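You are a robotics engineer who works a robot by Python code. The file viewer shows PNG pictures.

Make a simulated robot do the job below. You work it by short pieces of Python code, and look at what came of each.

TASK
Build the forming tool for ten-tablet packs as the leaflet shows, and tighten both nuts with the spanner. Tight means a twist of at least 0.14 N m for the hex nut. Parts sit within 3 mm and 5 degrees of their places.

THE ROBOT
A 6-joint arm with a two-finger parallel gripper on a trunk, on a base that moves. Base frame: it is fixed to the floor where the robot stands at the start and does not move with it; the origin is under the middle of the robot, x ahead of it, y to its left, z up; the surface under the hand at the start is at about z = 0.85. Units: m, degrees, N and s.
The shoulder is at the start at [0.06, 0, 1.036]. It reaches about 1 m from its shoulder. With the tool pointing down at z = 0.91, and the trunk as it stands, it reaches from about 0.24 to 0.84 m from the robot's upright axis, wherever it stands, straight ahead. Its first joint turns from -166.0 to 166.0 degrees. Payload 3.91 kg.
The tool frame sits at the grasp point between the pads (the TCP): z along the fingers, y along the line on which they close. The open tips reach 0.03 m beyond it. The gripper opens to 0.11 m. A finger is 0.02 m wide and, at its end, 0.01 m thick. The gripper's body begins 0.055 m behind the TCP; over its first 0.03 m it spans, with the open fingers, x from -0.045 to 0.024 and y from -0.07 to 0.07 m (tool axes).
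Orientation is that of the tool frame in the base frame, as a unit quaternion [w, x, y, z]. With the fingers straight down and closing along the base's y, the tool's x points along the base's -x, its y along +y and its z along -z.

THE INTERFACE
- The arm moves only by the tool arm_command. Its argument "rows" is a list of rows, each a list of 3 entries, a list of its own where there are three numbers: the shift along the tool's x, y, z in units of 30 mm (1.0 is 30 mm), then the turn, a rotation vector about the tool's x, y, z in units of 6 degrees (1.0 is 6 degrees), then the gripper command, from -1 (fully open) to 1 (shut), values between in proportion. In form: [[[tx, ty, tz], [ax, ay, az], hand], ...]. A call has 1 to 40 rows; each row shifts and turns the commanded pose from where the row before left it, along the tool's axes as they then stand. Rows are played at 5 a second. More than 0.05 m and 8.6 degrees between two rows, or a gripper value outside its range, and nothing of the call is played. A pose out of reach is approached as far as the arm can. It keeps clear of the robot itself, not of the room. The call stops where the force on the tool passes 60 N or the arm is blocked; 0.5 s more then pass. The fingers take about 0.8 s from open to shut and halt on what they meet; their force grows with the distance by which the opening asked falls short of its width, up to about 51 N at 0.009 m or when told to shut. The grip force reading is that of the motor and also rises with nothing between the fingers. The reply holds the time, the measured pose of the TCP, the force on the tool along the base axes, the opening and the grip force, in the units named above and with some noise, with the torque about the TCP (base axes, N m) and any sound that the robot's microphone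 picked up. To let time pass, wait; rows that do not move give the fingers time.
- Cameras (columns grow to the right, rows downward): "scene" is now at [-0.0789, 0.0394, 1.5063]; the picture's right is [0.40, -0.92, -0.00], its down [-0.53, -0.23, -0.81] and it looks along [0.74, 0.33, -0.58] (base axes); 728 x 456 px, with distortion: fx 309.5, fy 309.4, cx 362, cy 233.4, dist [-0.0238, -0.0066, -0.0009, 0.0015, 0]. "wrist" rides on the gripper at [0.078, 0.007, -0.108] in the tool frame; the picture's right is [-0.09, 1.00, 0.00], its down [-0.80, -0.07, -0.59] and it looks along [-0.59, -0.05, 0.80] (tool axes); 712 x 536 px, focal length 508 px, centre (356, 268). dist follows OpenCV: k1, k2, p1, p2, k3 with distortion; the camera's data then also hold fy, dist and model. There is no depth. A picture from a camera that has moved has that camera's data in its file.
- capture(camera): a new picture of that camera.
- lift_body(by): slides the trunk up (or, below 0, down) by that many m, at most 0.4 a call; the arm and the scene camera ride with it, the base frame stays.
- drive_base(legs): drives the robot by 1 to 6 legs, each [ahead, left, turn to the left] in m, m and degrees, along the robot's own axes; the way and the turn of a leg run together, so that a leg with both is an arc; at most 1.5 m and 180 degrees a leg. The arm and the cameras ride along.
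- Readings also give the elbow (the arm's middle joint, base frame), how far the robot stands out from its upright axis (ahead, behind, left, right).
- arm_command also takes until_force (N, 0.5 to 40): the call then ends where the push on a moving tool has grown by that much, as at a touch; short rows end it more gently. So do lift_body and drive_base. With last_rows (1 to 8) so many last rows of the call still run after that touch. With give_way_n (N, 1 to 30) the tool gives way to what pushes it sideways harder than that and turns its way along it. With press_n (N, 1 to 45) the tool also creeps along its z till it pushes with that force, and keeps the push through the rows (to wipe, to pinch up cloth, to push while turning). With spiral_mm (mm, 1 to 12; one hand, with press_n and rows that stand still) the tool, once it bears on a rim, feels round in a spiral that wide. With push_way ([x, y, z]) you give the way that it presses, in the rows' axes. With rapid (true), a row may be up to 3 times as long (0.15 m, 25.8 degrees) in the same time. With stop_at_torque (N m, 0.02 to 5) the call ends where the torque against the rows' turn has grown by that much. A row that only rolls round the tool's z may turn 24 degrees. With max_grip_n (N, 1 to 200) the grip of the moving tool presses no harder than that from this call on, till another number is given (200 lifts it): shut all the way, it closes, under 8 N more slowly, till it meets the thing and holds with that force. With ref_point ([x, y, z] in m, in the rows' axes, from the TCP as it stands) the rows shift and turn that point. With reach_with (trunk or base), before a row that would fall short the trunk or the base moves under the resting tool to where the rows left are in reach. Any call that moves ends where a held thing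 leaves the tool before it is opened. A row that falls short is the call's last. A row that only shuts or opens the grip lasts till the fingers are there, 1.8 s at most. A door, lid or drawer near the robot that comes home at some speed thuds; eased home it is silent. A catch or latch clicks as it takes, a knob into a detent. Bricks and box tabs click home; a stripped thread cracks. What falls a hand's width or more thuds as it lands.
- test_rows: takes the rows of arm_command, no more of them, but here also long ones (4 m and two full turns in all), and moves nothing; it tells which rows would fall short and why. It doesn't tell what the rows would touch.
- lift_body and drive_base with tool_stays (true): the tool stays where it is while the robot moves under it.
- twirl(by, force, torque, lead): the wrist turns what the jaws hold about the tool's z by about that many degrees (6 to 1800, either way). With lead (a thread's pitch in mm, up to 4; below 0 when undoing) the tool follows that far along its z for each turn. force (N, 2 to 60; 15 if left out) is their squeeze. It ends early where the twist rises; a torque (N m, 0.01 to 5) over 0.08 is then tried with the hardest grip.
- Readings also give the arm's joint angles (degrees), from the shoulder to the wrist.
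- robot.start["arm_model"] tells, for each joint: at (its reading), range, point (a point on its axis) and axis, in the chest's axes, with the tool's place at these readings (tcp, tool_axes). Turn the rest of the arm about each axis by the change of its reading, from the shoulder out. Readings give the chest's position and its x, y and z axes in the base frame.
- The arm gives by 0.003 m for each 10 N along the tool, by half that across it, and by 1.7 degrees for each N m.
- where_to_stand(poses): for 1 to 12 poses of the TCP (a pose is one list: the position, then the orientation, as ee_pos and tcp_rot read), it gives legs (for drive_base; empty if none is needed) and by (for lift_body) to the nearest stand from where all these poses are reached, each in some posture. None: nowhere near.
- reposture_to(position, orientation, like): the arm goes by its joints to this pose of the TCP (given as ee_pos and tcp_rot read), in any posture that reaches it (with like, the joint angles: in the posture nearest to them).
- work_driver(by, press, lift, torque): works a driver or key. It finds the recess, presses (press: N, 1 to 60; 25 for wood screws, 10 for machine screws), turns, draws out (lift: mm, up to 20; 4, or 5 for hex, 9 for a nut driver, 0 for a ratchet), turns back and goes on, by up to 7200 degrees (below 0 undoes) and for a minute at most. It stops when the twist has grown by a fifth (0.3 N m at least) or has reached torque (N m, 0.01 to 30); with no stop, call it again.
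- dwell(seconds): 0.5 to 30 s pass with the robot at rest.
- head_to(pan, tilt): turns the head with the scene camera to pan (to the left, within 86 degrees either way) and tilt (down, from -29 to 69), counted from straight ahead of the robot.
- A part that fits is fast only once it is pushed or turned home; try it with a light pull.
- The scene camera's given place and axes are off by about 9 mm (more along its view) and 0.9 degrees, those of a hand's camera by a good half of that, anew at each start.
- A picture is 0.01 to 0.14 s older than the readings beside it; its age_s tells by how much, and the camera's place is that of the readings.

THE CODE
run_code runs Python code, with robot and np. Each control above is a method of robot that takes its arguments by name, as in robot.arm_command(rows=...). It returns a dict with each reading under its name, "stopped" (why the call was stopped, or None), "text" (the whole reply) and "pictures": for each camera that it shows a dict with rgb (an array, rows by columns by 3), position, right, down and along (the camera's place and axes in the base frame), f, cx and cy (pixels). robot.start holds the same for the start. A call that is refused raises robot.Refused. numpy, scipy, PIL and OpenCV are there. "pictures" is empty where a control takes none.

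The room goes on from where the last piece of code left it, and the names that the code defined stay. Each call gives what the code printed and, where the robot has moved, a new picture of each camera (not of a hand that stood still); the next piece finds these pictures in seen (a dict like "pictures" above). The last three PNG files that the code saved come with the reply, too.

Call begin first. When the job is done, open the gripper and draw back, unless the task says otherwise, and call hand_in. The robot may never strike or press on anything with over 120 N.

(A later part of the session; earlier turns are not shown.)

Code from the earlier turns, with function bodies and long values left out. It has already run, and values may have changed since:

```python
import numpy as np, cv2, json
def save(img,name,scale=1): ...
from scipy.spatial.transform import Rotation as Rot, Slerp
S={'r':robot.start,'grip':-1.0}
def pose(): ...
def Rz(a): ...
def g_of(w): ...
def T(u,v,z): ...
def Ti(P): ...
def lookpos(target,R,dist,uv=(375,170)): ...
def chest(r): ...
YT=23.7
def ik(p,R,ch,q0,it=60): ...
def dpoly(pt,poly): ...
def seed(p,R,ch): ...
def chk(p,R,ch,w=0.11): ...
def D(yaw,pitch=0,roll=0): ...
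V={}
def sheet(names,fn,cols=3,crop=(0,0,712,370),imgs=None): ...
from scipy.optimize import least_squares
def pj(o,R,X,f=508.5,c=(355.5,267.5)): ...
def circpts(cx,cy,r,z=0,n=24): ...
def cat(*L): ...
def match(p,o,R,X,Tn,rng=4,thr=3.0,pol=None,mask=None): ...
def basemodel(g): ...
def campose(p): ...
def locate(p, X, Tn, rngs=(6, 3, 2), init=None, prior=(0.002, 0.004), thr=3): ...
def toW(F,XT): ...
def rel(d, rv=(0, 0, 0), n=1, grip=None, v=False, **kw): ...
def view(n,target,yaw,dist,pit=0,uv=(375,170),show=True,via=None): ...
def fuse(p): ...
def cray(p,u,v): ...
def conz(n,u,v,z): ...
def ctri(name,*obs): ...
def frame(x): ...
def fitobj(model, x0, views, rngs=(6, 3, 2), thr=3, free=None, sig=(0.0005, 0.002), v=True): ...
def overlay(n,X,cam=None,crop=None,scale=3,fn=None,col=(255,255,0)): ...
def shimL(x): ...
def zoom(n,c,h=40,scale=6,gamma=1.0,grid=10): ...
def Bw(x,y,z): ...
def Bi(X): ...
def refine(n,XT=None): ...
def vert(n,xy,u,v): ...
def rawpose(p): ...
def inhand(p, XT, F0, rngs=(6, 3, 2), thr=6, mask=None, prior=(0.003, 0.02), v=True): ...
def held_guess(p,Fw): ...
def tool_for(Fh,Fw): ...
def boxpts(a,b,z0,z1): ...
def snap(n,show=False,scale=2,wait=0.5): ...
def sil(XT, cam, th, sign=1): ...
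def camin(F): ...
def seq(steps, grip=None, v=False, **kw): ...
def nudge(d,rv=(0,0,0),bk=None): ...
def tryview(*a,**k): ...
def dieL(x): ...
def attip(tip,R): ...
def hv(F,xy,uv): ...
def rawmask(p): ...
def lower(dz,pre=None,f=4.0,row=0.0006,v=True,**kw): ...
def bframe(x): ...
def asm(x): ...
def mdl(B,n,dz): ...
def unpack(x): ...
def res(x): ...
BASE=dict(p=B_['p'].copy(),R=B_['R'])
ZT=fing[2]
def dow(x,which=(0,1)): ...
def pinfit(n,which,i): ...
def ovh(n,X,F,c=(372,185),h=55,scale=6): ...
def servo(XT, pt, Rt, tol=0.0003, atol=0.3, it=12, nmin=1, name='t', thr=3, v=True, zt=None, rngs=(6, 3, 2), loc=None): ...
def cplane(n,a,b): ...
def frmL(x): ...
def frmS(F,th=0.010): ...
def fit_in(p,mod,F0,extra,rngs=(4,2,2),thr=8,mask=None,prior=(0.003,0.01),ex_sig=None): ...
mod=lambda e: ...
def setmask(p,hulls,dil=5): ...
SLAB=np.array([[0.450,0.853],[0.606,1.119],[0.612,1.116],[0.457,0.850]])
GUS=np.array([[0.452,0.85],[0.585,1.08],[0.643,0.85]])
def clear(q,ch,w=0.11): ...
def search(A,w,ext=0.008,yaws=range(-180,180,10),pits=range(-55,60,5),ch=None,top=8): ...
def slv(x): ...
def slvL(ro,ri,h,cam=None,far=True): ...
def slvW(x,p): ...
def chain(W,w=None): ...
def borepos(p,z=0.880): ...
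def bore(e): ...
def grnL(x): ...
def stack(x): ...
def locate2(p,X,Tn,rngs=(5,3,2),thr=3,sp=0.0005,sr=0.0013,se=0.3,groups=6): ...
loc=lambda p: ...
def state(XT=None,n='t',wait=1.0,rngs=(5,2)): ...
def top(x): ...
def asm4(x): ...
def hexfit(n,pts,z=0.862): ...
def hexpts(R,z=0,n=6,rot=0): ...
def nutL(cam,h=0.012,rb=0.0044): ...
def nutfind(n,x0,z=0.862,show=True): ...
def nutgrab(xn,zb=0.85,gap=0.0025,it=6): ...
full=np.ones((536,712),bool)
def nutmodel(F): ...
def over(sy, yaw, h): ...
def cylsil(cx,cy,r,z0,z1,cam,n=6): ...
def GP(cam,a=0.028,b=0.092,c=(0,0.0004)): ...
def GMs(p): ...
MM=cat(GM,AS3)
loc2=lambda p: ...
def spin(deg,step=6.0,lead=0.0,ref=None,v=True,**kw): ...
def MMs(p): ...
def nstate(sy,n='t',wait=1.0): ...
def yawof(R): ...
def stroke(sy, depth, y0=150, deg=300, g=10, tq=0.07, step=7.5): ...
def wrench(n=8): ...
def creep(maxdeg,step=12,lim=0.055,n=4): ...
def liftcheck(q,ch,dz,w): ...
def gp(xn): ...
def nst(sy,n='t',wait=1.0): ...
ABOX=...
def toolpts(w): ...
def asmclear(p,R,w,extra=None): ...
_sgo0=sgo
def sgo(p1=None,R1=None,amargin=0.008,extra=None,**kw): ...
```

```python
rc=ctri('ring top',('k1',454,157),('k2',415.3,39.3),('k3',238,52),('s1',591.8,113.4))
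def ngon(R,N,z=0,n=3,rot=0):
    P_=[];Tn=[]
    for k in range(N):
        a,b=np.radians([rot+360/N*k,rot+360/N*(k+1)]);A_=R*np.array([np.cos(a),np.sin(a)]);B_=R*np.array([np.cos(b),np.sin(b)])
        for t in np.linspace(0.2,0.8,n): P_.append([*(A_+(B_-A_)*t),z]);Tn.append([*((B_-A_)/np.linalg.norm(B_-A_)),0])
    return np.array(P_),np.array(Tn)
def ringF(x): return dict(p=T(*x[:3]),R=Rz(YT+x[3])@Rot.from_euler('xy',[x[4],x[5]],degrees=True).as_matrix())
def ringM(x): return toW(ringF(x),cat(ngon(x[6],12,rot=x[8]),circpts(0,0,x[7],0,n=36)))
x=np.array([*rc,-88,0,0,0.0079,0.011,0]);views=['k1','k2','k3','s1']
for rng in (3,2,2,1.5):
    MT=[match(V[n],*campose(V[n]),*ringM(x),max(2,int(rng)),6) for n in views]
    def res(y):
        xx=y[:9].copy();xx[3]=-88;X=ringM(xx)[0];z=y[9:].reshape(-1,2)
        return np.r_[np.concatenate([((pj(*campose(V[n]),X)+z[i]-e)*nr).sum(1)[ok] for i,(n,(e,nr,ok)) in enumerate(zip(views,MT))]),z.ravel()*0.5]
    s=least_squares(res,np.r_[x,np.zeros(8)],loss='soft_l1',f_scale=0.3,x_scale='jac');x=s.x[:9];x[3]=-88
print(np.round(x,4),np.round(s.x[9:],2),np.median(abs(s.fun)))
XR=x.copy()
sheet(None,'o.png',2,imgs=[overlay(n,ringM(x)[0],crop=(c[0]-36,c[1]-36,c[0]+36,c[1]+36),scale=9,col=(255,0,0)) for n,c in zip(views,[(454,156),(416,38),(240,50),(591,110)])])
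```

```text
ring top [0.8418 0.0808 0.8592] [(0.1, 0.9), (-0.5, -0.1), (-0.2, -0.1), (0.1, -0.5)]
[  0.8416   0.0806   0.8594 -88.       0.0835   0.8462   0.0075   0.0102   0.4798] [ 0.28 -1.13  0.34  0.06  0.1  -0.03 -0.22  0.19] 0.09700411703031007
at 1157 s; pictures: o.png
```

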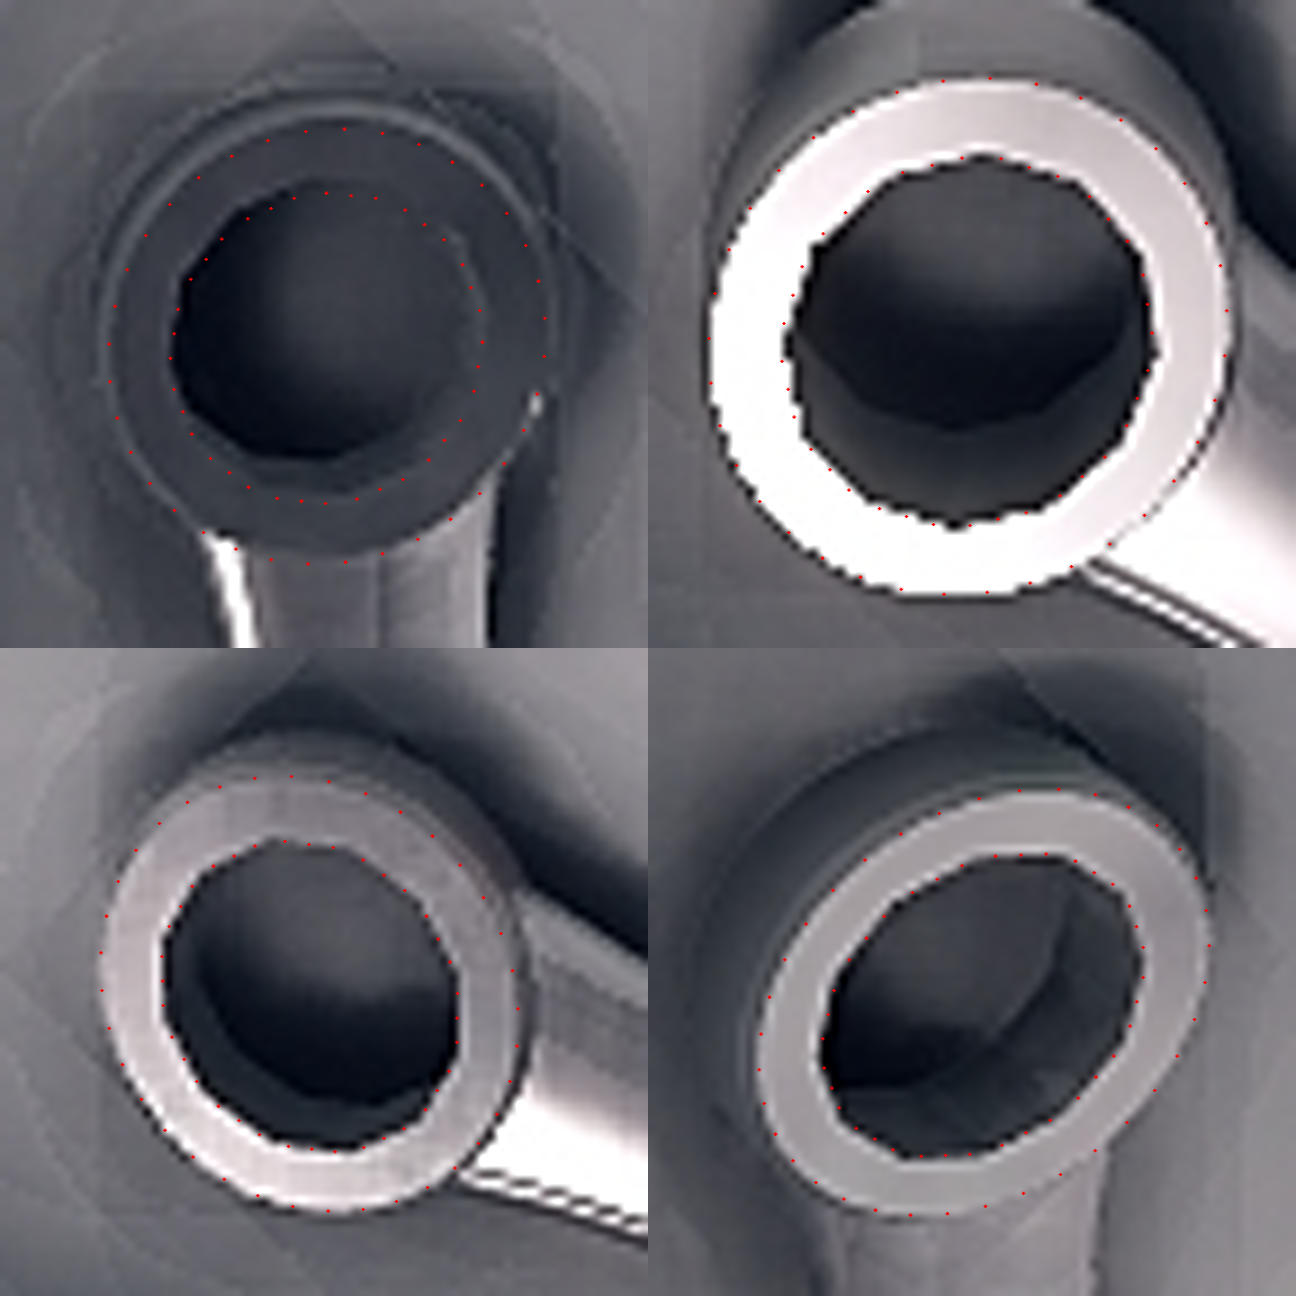

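```python
rel([0,0,0],grip=g_of(0.03))
LG=0.038;SY=-88.0
def spgrip(x,sy,h): return T(x[0]+LG*np.cos(np.radians(sy)),x[1]+LG*np.sin(np.radians(sy)),0.85+ZT+h),D(sy,0)
W=[spgrip(XR,SY,0.10),spgrip(XR,SY,0.035)]
print(chain(W+[spgrip(XR,SY,0.001)]),[round(asmclear(*spgrip(XR,SY,h),0.03),4) for h in (0.035,0.01,0.001)])
for p1,R1 in W: sgo(p1,R1,v=False,step=0.02)
p=snap('m1',True);print(Ti(p['tp']))
```

```text
[0.843 0.043 0.98 ] (0.113, 3) (0.191, 5) 0.096 0.0 [-11.  57.   0.  60.   0.  63. 100.]
[0.843 0.043 0.915] (0.075, 3) (0.191, 5) 0.127 0.0 [-11.  62.   0.  61.   0.  57. 100.]
[0.843 0.043 0.881] (0.058, 3) (0.191, 5) 0.127 0.0 [-11.  65.   0.  61.   0.  54. 100.]
True [np.float64(0.016), np.float64(0.009), np.float64(0.0061)]
[0.845  0.0438 0.9159]
at 1162 s; pictures: scene, wrist, m1.png
```

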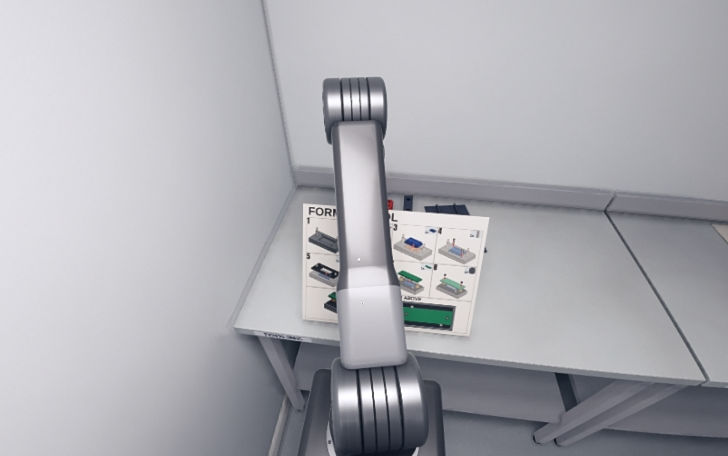

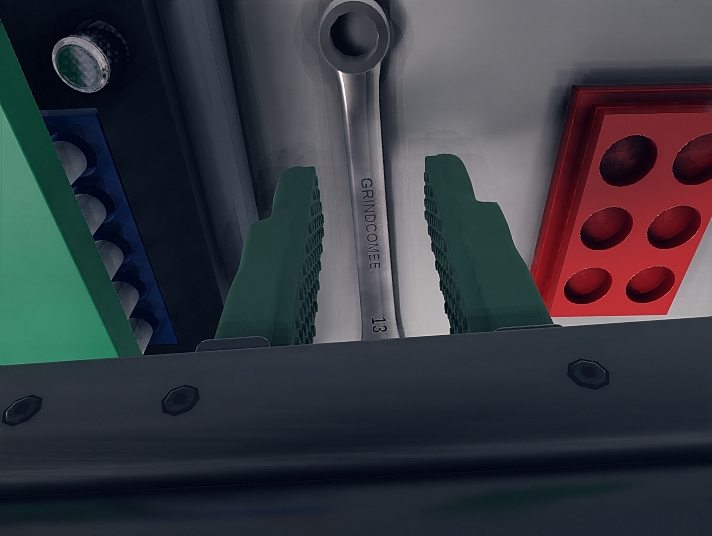

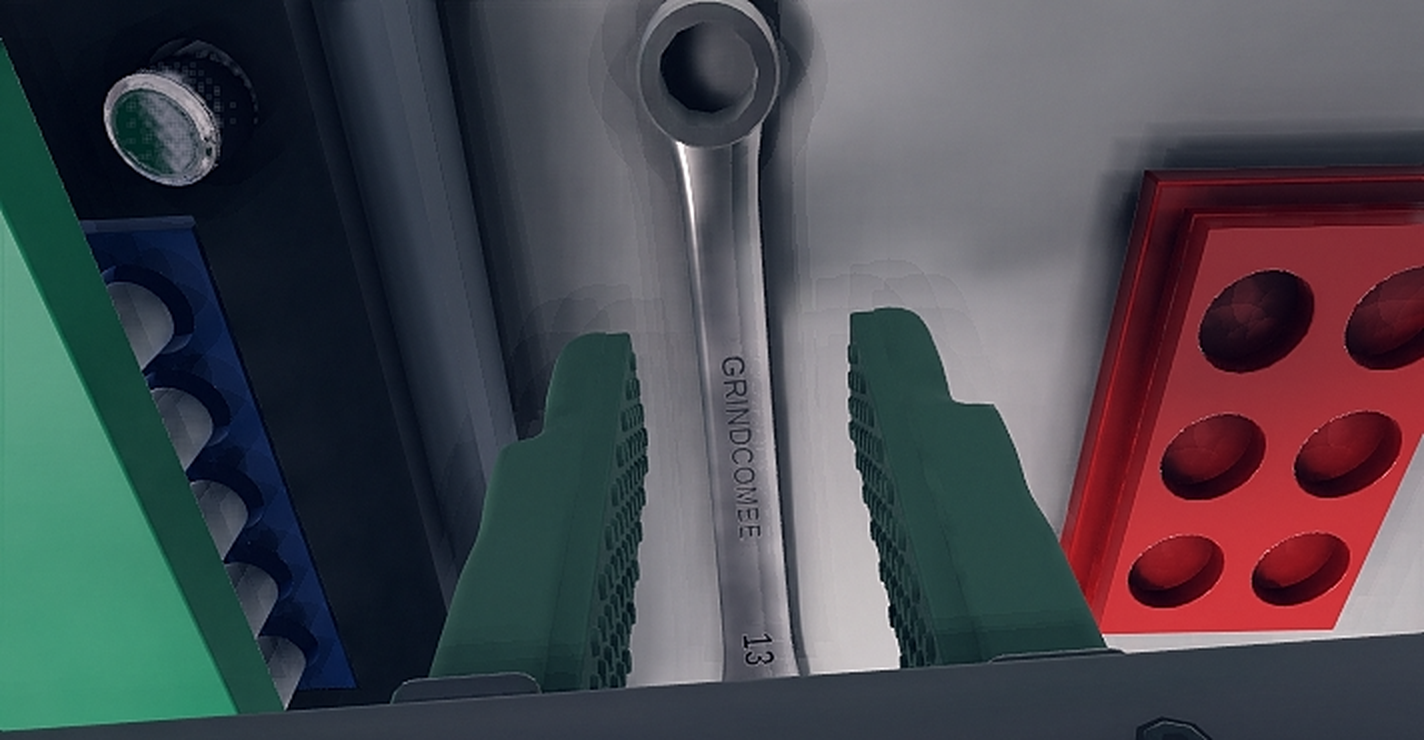

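```python
p=V['m1']
c,x,m,k=locate2(p,*cat(ringM(XR),MM),rngs=(5,3,2));p['tp'],p['tR']=c[2],c[3];print(x[:3]*1000,m,k)
ctri('13',('k3',468.5,147.5),('m1',379.2,324.5),('s1',593,311.5))
ctri('G',('k3',340,94),('m1',366.5,182),('s1',591,208),('k1',463,263))
def hM(x,s0=0.022,s1=0.10,z=0.8548):
    # two long edges of the handle: x = offset, angle, half width at 30 mm, growth
    s=np.linspace(s0,s1,30);hw=x[2]+x[3]*(s-0.03);F=dict(p=T(XR[0],XR[1],z),R=Rz(YT+x[1]))
    return toW(F,(np.vstack([np.c_[s,x[0]+hw,0*s],np.c_[s,x[0]-hw,0*s]]),np.tile([1.,0,0],(60,1))))
xh=fitobj(hM,[0,-88,0.006,0.0],['m1','k1'],rngs=(4,2,2),thr=6,sig=(0.0002,0.0005))
sheet(None,'o.png',2,imgs=[overlay('m1',hM(xh)[0],crop=(300,0,440,340),scale=4,col=(255,0,0)),overlay('k1',hM(xh)[0],crop=(390,0,530,340),scale=4,col=(255,0,0))])
overlay('k3',hM(xh)[0],crop=(200,10,570,200),scale=4,col=(255,0,0),fn='o2.png')
print(conz('k3',547,148,0.857),conz('k3',536,180,0.857))
```

```text
[-0.3302 -0.7785 -0.2086] 0.3042464098079815 101
13 [ 0.8453 -0.0386  0.8564] [(0.0, -0.3), (-0.3, 0.0), (0.1, 0.1)]
G [0.8431 0.0317 0.857 ] [(-0.2, -0.3), (-0.3, 0.1), (0.3, -0.5), (-0.3, 0.7)]
fit [  0.0014 -89.1134   0.0055   0.0227] med 0.251 n [59, 46] shift mm [[0.1, 0.0, -0.2], [-0.1, -0.0, 0.1]]
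[ 0.8617 -0.075   0.857 ] [ 0.8447 -0.0807  0.857 ]
at 1162 s; pictures: o.png, o2.png
```

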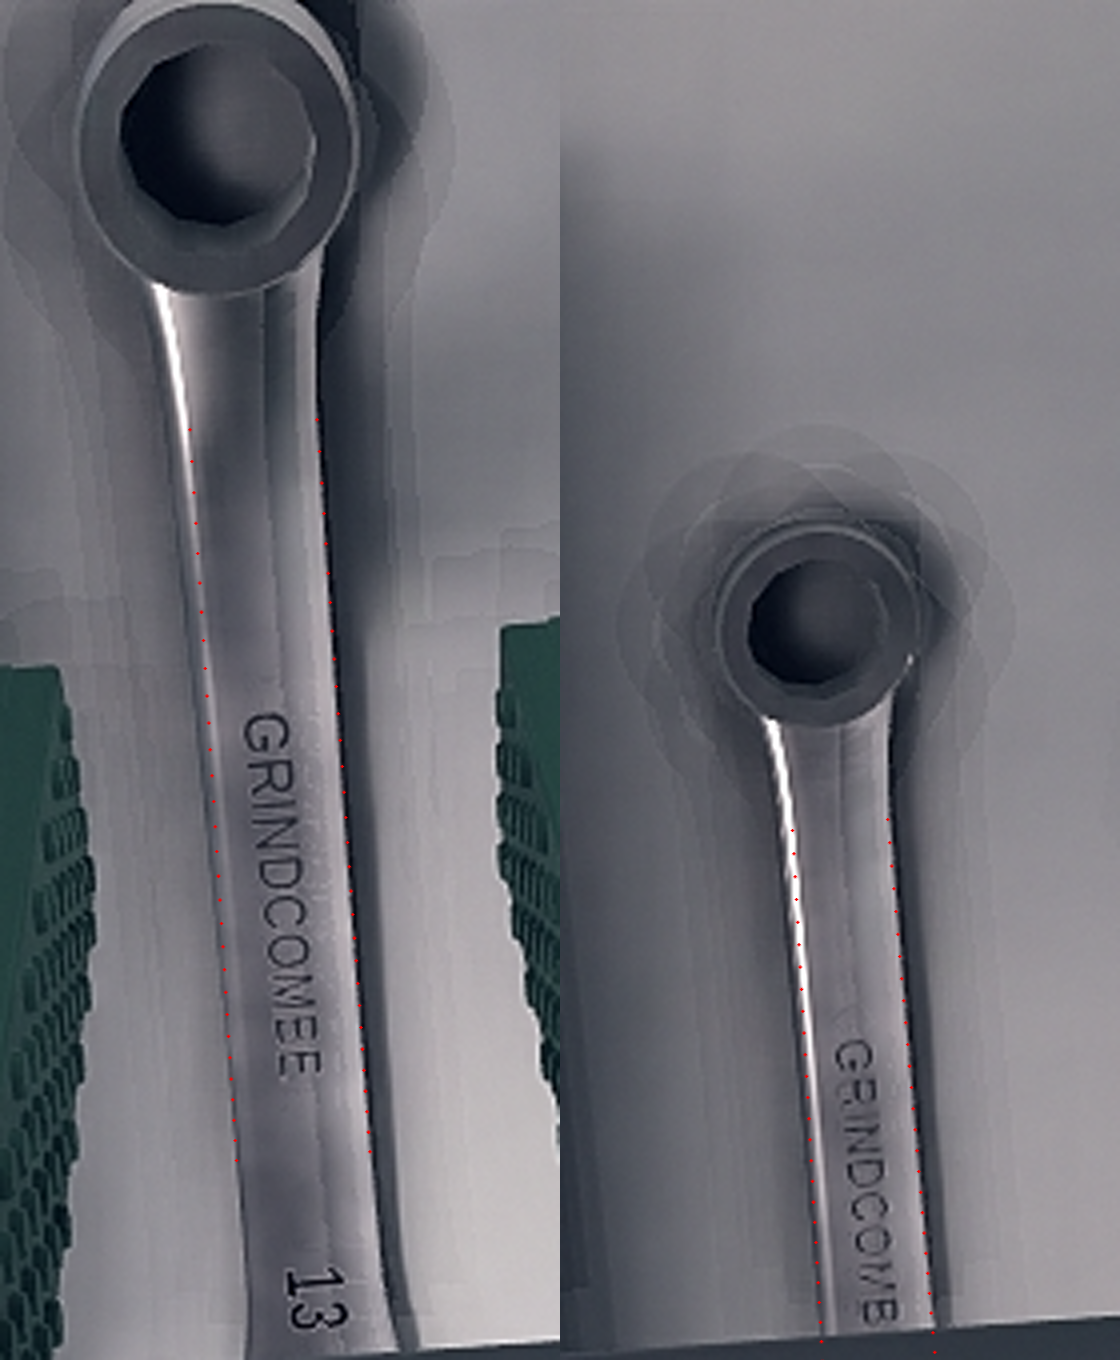

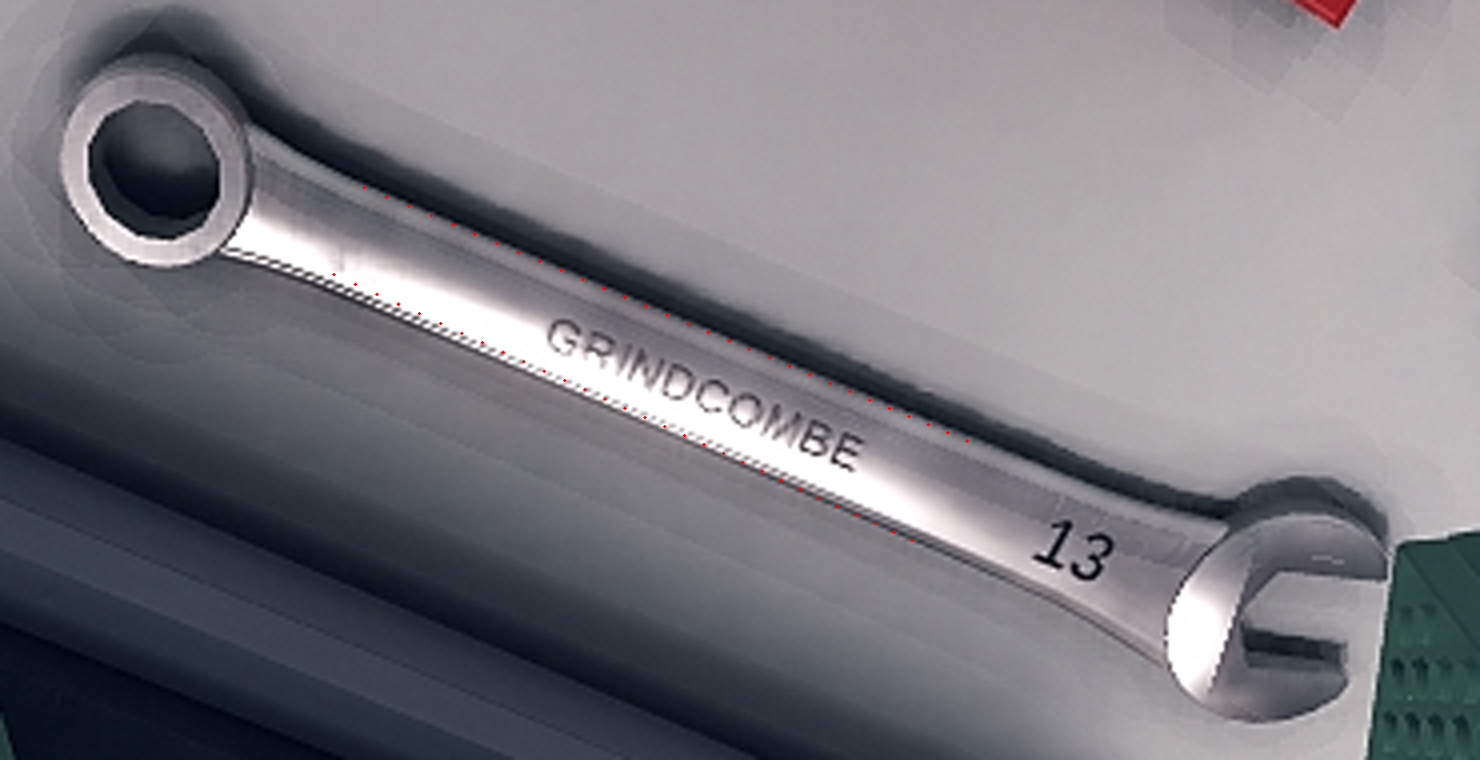

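```python
SY=-88.2;XR[3]=-88
SPM=cat(ringM(XR),toW(dict(p=T(XR[0],XR[1],0.8548),R=Rz(YT+SY)),(np.vstack([np.c_[np.linspace(0.03,0.09,20),np.full(20,s*0.0062),np.zeros(20)] for s in (-1,1)]),np.tile([1.,0,0],(40,1)))))
RM=ringM(XR)
locr=lambda p:locate2(p,*RM,rngs=(6,3,2),thr=4)
pt,Rt=spgrip(XR,SY,0.012)
rel(pt-V['m1']['tp'],np.degrees(Rot.from_matrix(Rt@V['m1']['tR'].T).as_rotvec()),n=8,until_force=5,v=True)
p=servo(RM,*spgrip(XR,SY,0.005),tol=0.0005,atol=0.4,it=5,loc=locr,zt=0.001)
overlay('t',SPM[0],crop=(280,20,470,340),scale=3,col=(255,0,0),fn='o.png')
```

```text
t 1164.2 pos [0.7529, 0.3766, 0.8916] q [0.0, 0.533, 0.846, 0.003] F [0.3, -0.2, 0.1] M [-0.01, 0.03, 0.02] open 0.0307 gf 0.0 stop None
  err mm [ 2.19  1.15 -6.24] deg [-0.2   0.23 -0.07] med 0.36 n 61
  err mm [-0.47 -0.78  0.15] deg [-0.1   0.01 -0.01] med 0.33 n 61
  err mm [-0.41 -0.26 -0.12] deg [-0.1   0.02 -0.01] med 0.38 n 61
at 1167 s; pictures: scene, wrist, o.png
```

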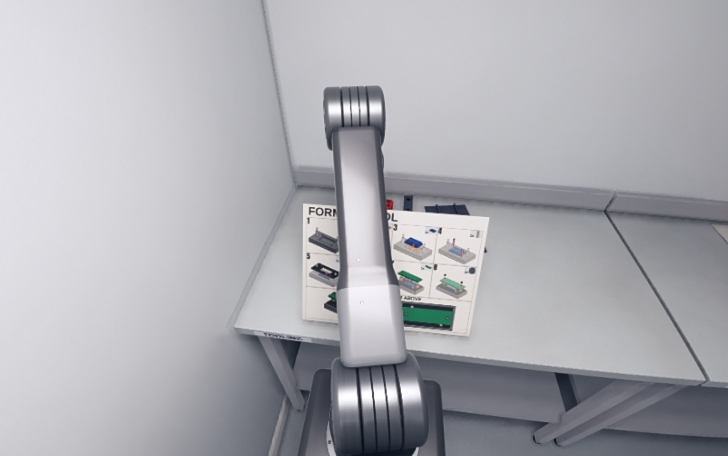

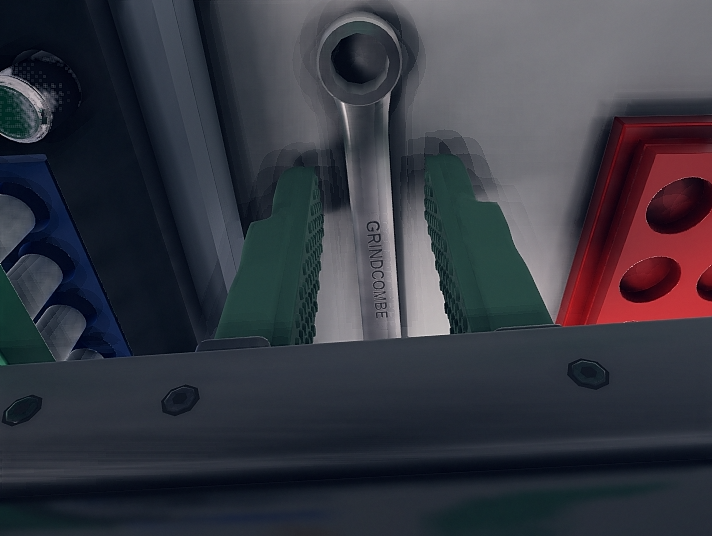

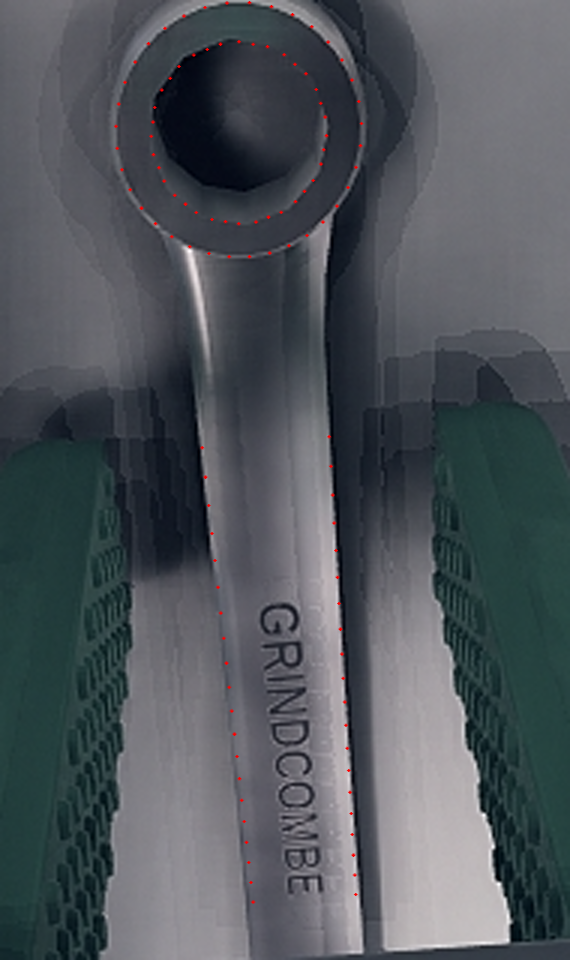

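```python
r=lower(0.007,f=3,row=0.0005)
p=snap('t');c,x,m,k=locr(p);print('tips above table',(c[2][2]-ZT-0.85)*1000,S['r']['mean force'])
rel([0,0,0.0009],n=2)
p=snap('t');c,x,m,k=locr(p);print('tips above table',(c[2][2]-ZT-0.85)*1000,S['r']['mean force'])
r=rel([0,0,0],grip=1,max_grip_n=20,v=True)
r=rel([0,0,0],grip=1,max_grip_n=200,v=True)
p=snap('g');c,x,m,k=locr(p);print(S['r']['mean force'],S['r']['opening'],S['r']['gripper_force'],x[:3]*1000)
p['tp'],p['tR']=c[2],c[3];SP0=dict(p=c[2].copy(),R=c[3].copy(),raw=pose())
overlay('g',SPM[0],crop=(280,10,470,340),scale=3,col=(255,0,0),fn='o.png')
```

```text
t 1170.5 pos [0.7546, 0.3787, 0.8796] q [0.0, 0.534, 0.846, 0.001] F [0.2, 1.5, 0.2] M [-0.03, 0.02, 0.0] open 0.0307 gf 0.1 stop stopped in row 14: the force on the tool changed by as much as was asked; the commanded pose now lies on the row's line, as far along as the tool got
tips above table 0.4670360612251123 [-0.11, -0.09, 0.24]
tips above table 0.3067104713485591 [0.1, 0.11, 0.05]
t 1174.3 pos [0.7544, 0.3776, 0.8795] q [-0.001, 0.532, 0.847, -0.003] F [-0.6, 0.7, 0.4] M [0.0, -0.04, 0.0] open 0.0122 gf 16.5 stop None
t 1174.8 pos [0.7541, 0.3779, 0.8796] q [0.0, 0.533, 0.846, 0.0] F [0.3, -0.1, -0.1] M [-0.01, 0.0, -0.03] open 0.0115 gf 50.9 stop None
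[-0.02, 0.26, -0.2] 0.0115 51.4 [-0.3295 -0.2994  0.1491]
at 1175 s; pictures: scene, wrist, o.png
```

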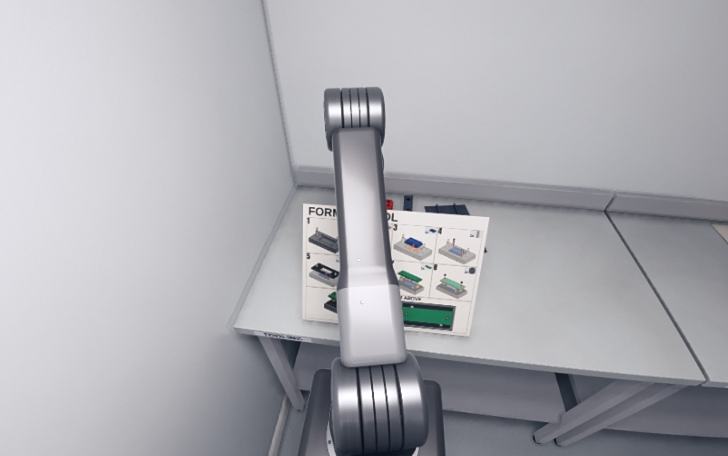

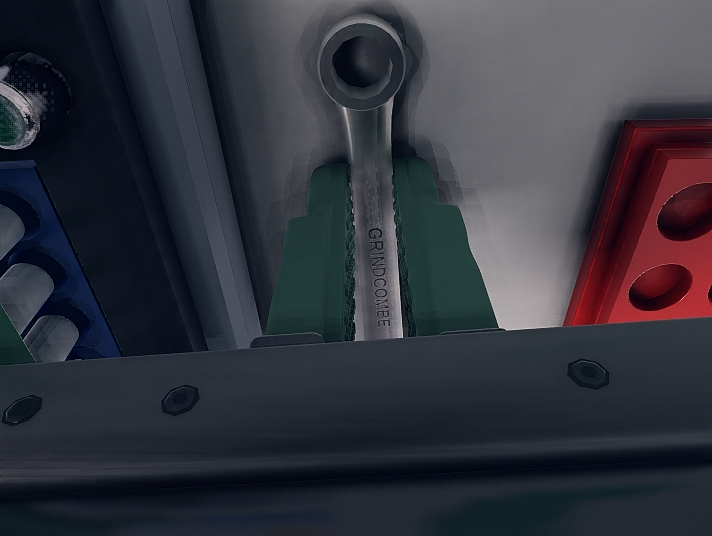

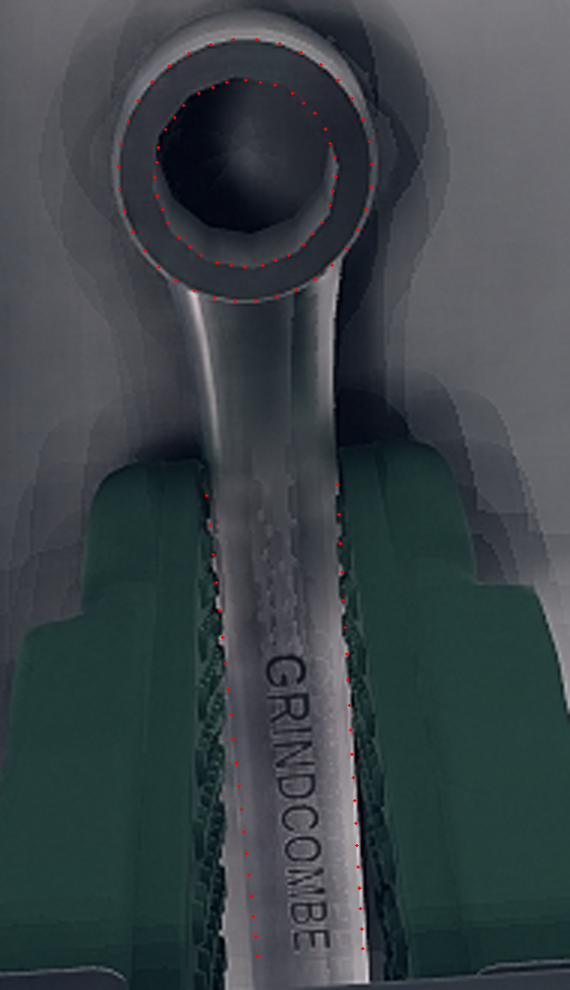

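```python
FS0=held_guess(V['g'],ringF(XR));print(FS0)
rel([0,0,0.015],n=4,v=True)
p=snap('h0')
rel([0,0,0.095],n=6,v=True)
p=snap('h',True)
RL=cat(ngon(XR[6],12,rot=XR[8]),circpts(0,0,XR[7],0,n=36))
for n in ('g','h0','h'): FS=inhand(V[n],RL,FS0,rngs=(4,2,2),mask=full,thr=4,prior=(0.001,0.01))
sheet(None,'o.png',3,imgs=[ovh(n,RL[0],FS,c=(362,62),h=55,scale=4) for n in ('g','h0','h')])
W0=wrench(12);print(W0)
```

```text
{'p': array([0.0381, 0.0001, 0.021 ]), 'R': array([[-0.9999,  0.003 , -0.0141],
       [ 0.0031,  1.    , -0.0017],
       [ 0.0141, -0.0017, -0.9999]])}
t 1176.5 pos [0.7557, 0.3767, 0.8964] q [-0.001, 0.534, 0.846, 0.0] F [0.2, 0.0, -1.3] M [0.01, 0.06, -0.02] open 0.0115 gf 51.3 stop None
t 1178.6 pos [0.755, 0.3789, 0.9934] q [-0.001, 0.534, 0.846, 0.0] F [-0.8, -0.1, -1.2] M [0.03, 0.03, 0.01] open 0.0115 gf 51.1 stop None
in hand [38.02  0.08 21.3 ] rot [-1.14 -0.45 -0.08] med 0.3 n 64
in hand [38.03  0.02 21.22] rot [-1.18 -0.65  0.04] med 0.35 n 70
in hand [38.28 -0.02 20.29] rot [-0.08  0.21 -0.08] med 0.37 n 70
(array([ 0.0167, -0.04  , -0.7142]), array([0.0308, 0.0092, 0.005 ]), array([0.018 , 0.0189, 0.0185]))
at 1185 s; pictures: scene, wrist, h.png, o.png
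```

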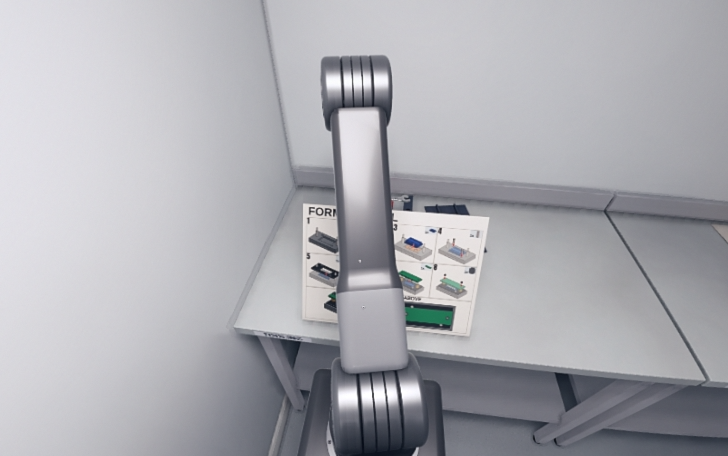

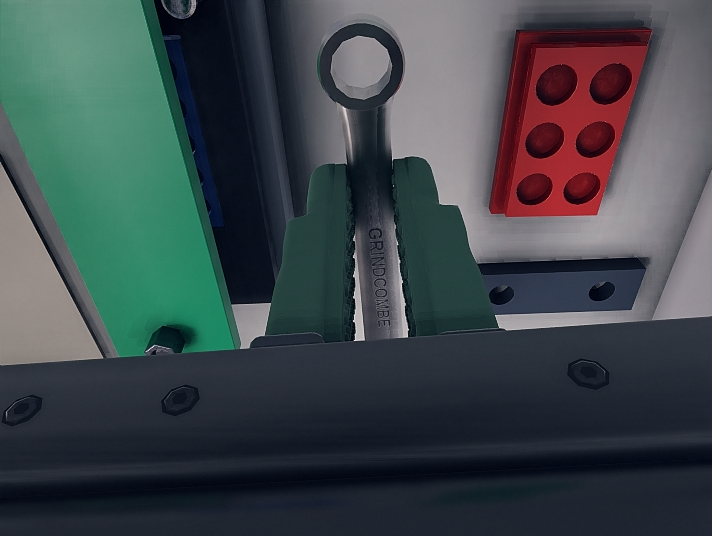

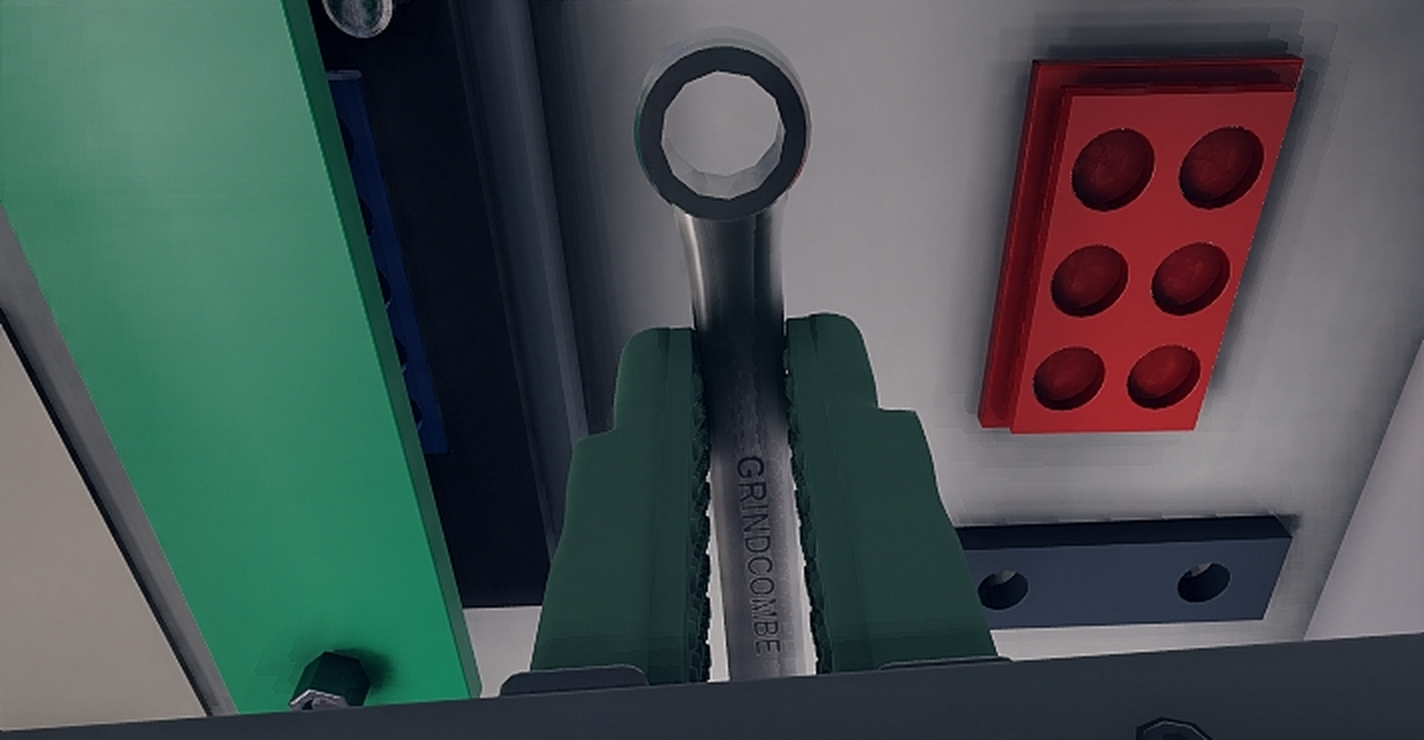

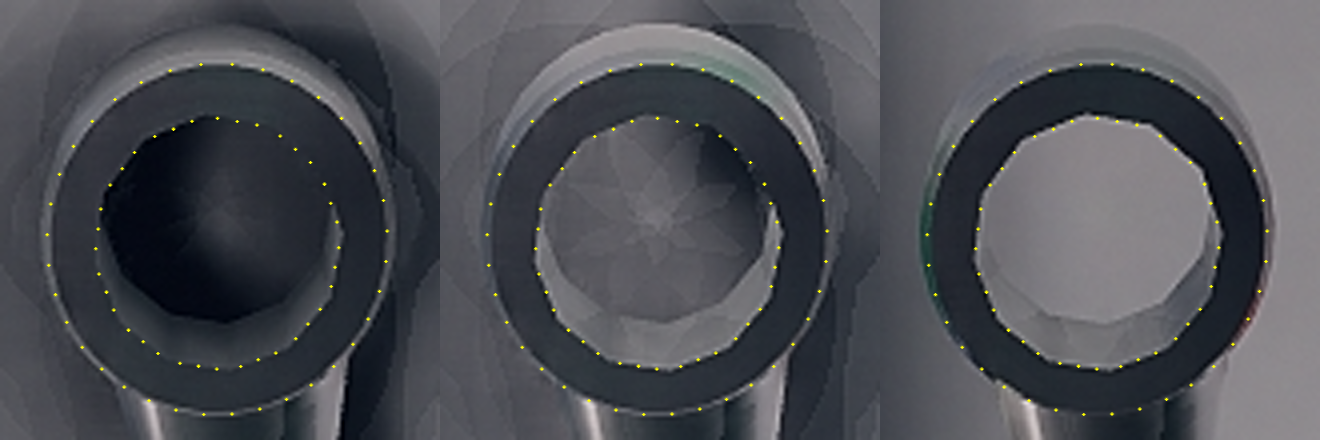

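```python
FS=dict(p=np.array([0.0381,0.0,0.0210]),R=Rot.from_rotvec([0,np.radians(0.3),0]).as_matrix()@FS0['R'])
print(FS['R'])
# outline of the spanner in the tool frame
SPP=np.array([[0.0381-s,y,z] for s in np.linspace(-0.011,0.163,30) for y in ((-0.011,0.011) if s<0.011 else (-0.008,0.008) if s<0.13 else (-0.017,0.017)) for z in (0.021,0.0305)])
HELD=[FS['p']+np.array([[0.0113*np.cos(a),0.0113*np.sin(a),z] for a in np.radians(np.arange(0,360,20)) for z in (0,0.0094)]),boxpts(0.07,0.0085,0.023,0.029)+[-0.035,0,0]]
def ringat(sy,psi,h,off=(0,0)):
    # tool pose with the ring's underside h above the nut's top
    return tool_for(FS,dict(p=Bw(off[0],sy*0.076+off[1],0.062+h+0.0094),R=Rz(YT+psi)))
def spleaf(p,R):
    X=(SPP@R.T+p)@Rz(YT)
    def pr(poly,v0,v1): return np.hypot(dpoly(X[:,[0,2]],poly),np.maximum(0,np.maximum(v0-X[:,1],X[:,1]-v1)))
    return round(float(min(pr(SLAB,-0.247,0.179).min(),pr(GUS,0.09,0.098).min(),pr(GUS,-0.17,-0.155).min(),(0.345-X[:,1]).min(),(1.023-X[:,0]).min())),3)
W=[(T(0.83,0.07,1.01),D(-10,0)),(T(0.79,0.12,1.01),D(70,0)),ringat(1,147,0.035),ringat(1,147,0.012,(0.012,0.020))]
ok=chain(W);print([spleaf(*w) for w in W])
p0,R0=W[-1];q=ik(p0,R0,chest(S['r']),seed(p0,R0,chest(S['r'])))[0]
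for sy,rg in ((1,range(150,-91,-15)),(-1,range(90,-151,-15))):
  for psi in rg:
    a=ringat(sy,psi,-0.0105);c=chk(*a,chest(S['r']),0.012);print(sy,psi,c[0][6],c[2]['leaf'][0],c[2]['left'][0],spleaf(*a),round(asmclear(*a,0.012,SPP[SPP[:,0]<0.02]),4))
```

```text
[[-0.9998  0.003  -0.0193]
 [ 0.0031  1.     -0.0017]
 [ 0.0193 -0.0017 -0.9998]]
[0.83 0.07 1.01] (0.11, 5) (0.17, 4) 0.124 0.0 [-14.  53.   0.  61.   0.  66.  25.]
[0.79 0.12 1.01] (0.095, 5) (0.122, 4) 0.165 0.0 [-20.  50.   0.  68.  -0.  62. -49.]
[0.718 0.128 1.008] (0.037, 5) (0.117, 4) 0.182 0.0 [ -23.   44.    0.   81.    1.   56. -124.]
[0.731 0.148 0.985] (0.046, 5) (0.098, 4) 0.219 0.0 [ -24.   47.    0.   78.    1.   55. -122.]
[0.067, 0.102, 0.057, 0.083]
1 150 -127.0 0.05 0.119 0.062 0.0018
1 135 -112.0 0.05 0.112 0.088 0.0018
1 120 -96.0 0.061 0.106 0.087 0.0018
1 105 -81.0 0.066 0.103 0.075 0.0018
1 90 -67.0 0.071 0.102 0.074 0.0036
1 75 -52.0 0.075 0.103 0.075 0.0019
1 60 -37.0 0.079 0.106 0.088 0.0018
1 45 -23.0 0.078 0.111 0.109 0.0018
1 30 -9.0 0.073 0.117 0.11 0.0018
1 15 6.0 0.07 0.125 0.111 0.0018
1 0 20.0 0.07 0.134 0.11 0.0018
1 -15 35.0 0.073 0.142 0.111 0.0018
1 -30 49.0 0.08 0.15 0.109 0.0018
1 -45 64.0 0.085 0.157 0.109 0.0018
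1 -60 78.0 0.082 0.162 0.11 0.0018
1 -75 93.0 0.078 0.161 0.112 0.0018
1 -90 108.0 0.074 0.162 0.113 0.0018
-1 90 -82.0 0.08 0.243 0.106 0.0018
-1 75 -67.0 0.085 0.244 0.14 0.0018
-1 60 -52.0 0.085 0.246 0.151 0.0018
-1 45 -38.0 0.077 0.249 0.147 0.0018
-1 30 -24.0 0.071 0.252 0.125 0.0018
-1 15 -9.0 0.068 0.256 0.113 0.0018
-1 0 5.0 0.068 0.261 0.112 0.0018
-1 -15 19.0 0.072 0.266 0.113 0.0018
-1 -30 34.0 0.078 0.27 0.125 0.0018
-1 -45 48.0 0.086 0.274 0.148 0.0018
-1 -60 63.0 0.091 0.277 0.153 0.0018
-1 -75 78.0 0.088 0.279 0.138 0.0018
-1 -90 93.0 0.08 0.279 0.106 0.0036
-1 -105 108.0 0.068 0.279 0.07 0.0019
-1 -120 123.0 0.059 0.277 0.029 0.0018
-1 -135 138.0 0.055 0.274 0.008 0.0018
-1 -150 154.0 0.057 0.27 0.015 0.0018
at 1185 s; pictures: none, as the robot has not moved
```

```python
for p1,R1 in W: sgo(p1,R1,v=False,step=0.02,astep=5,extra=SPP)
p=snap('t',True);c,x,m,k=loc2(p);p['tp'],p['tR']=c[2],c[3];print(x[:3]*1000,m,k)
uvL=Ti(Bw(0,0.076,0.062));cpx=pj(*campose(p),Bw(0,0.076,0.062))[0];print(cpx)
xL=nutfind('t',[uvL[0],uvL[1],27],z=0.942);print((xL[:2]-uvL[:2])*1000)
```

```text
[-0.2847  0.3706  0.0962] 0.27117918777336625 42
[447.9643  33.9342]
nut [ 0.7504  0.1078 22.574 ] med 0.79 36
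[0.5361 0.0304]
at 1198 s; pictures: scene, wrist, t.png, o.png
```

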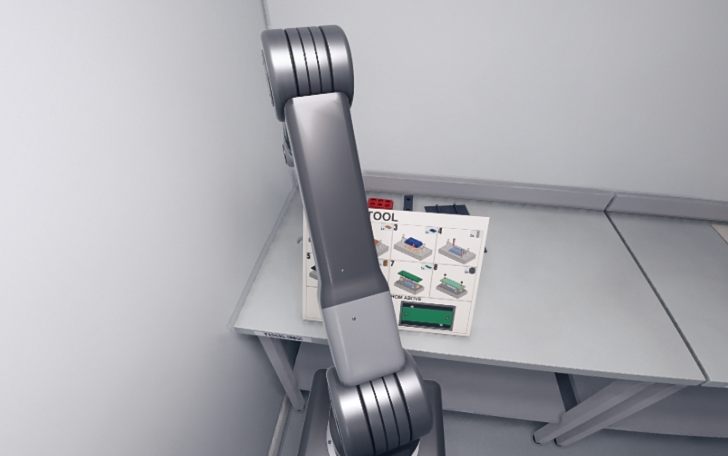

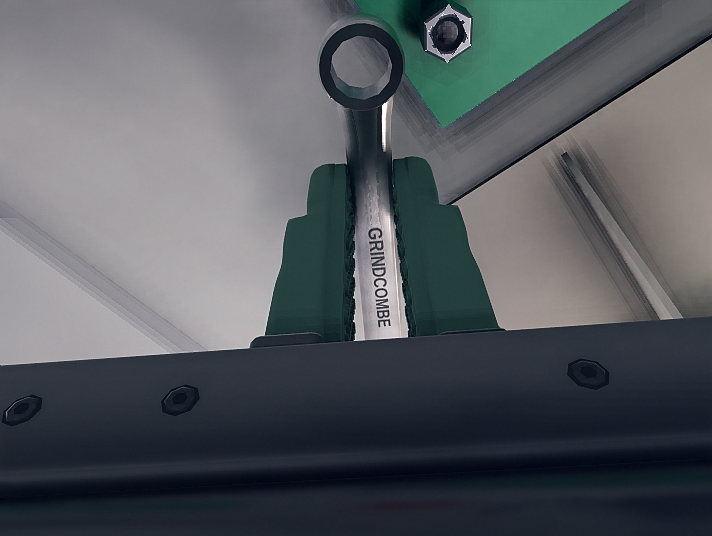

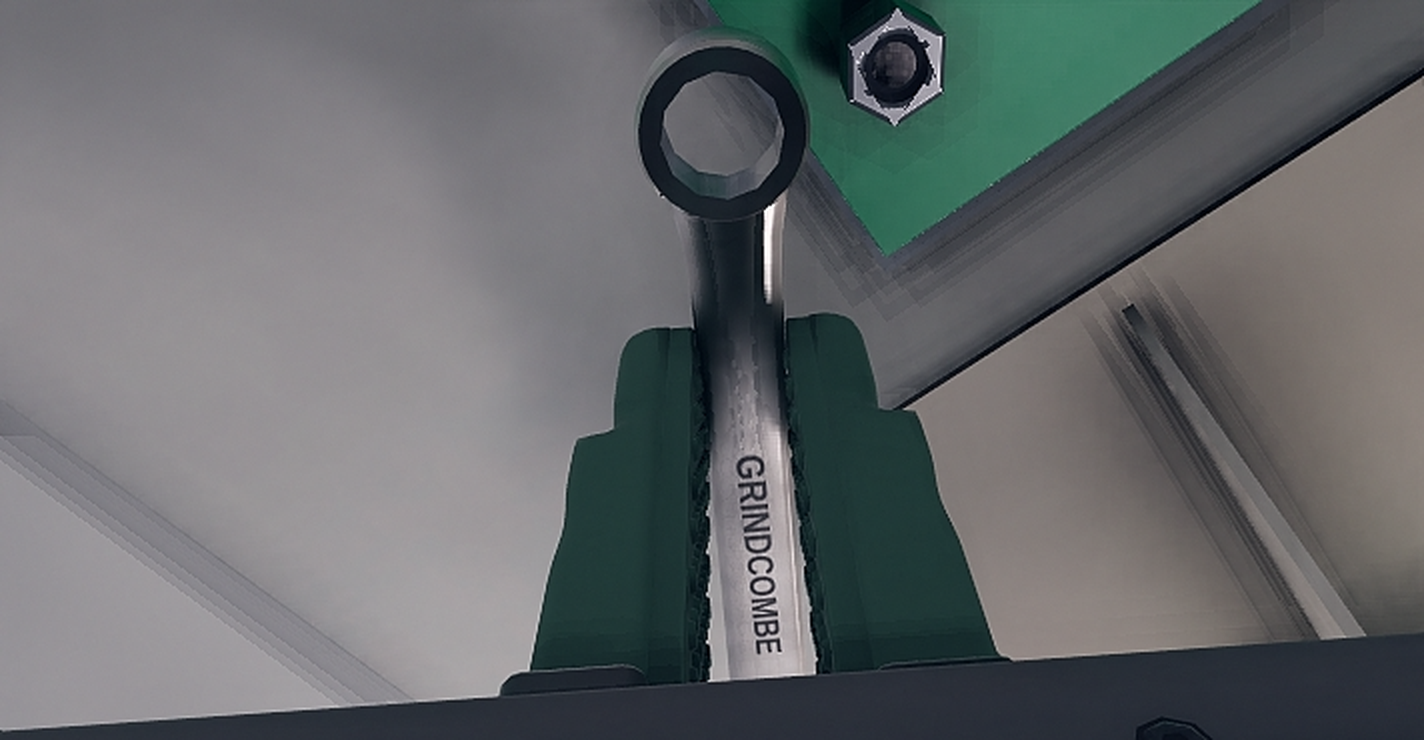

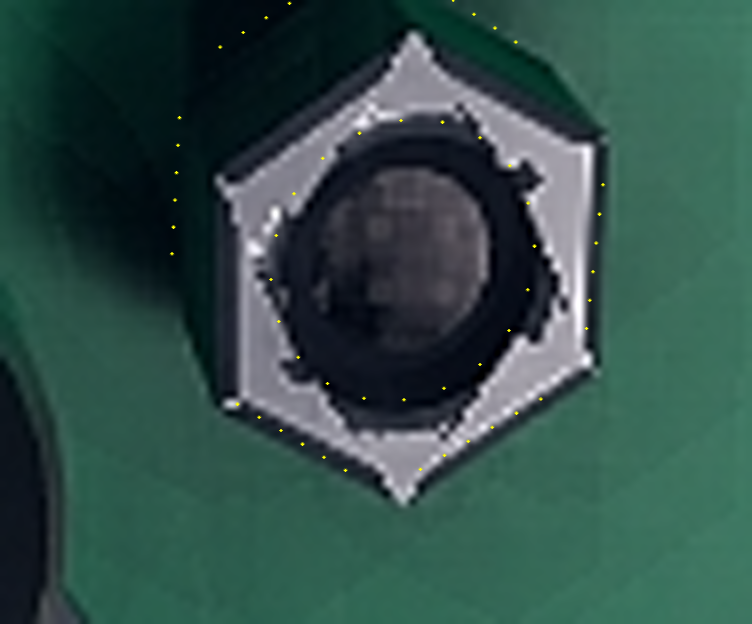

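```python
save(zoom('t',(448,36),36,14),'o.png')
X=toW(dict(p=Bw(0,0.076,0.062),R=Rz(YT)),(np.array([[0.0075*np.cos(a),0.0075*np.sin(a),0] for a in np.radians(27+np.arange(0,360,60))]),np.zeros((6,3))))[0]
print(np.round(pj(*campose(V['t']),X),1))
```

```text
[[423.6  21.3]
 [423.9  50.9]
 [447.5  62.7]
 [471.7  46.2]
 [473.   16.3]
 [448.5   3.2]]
at 1198 s; pictures: o.png
```

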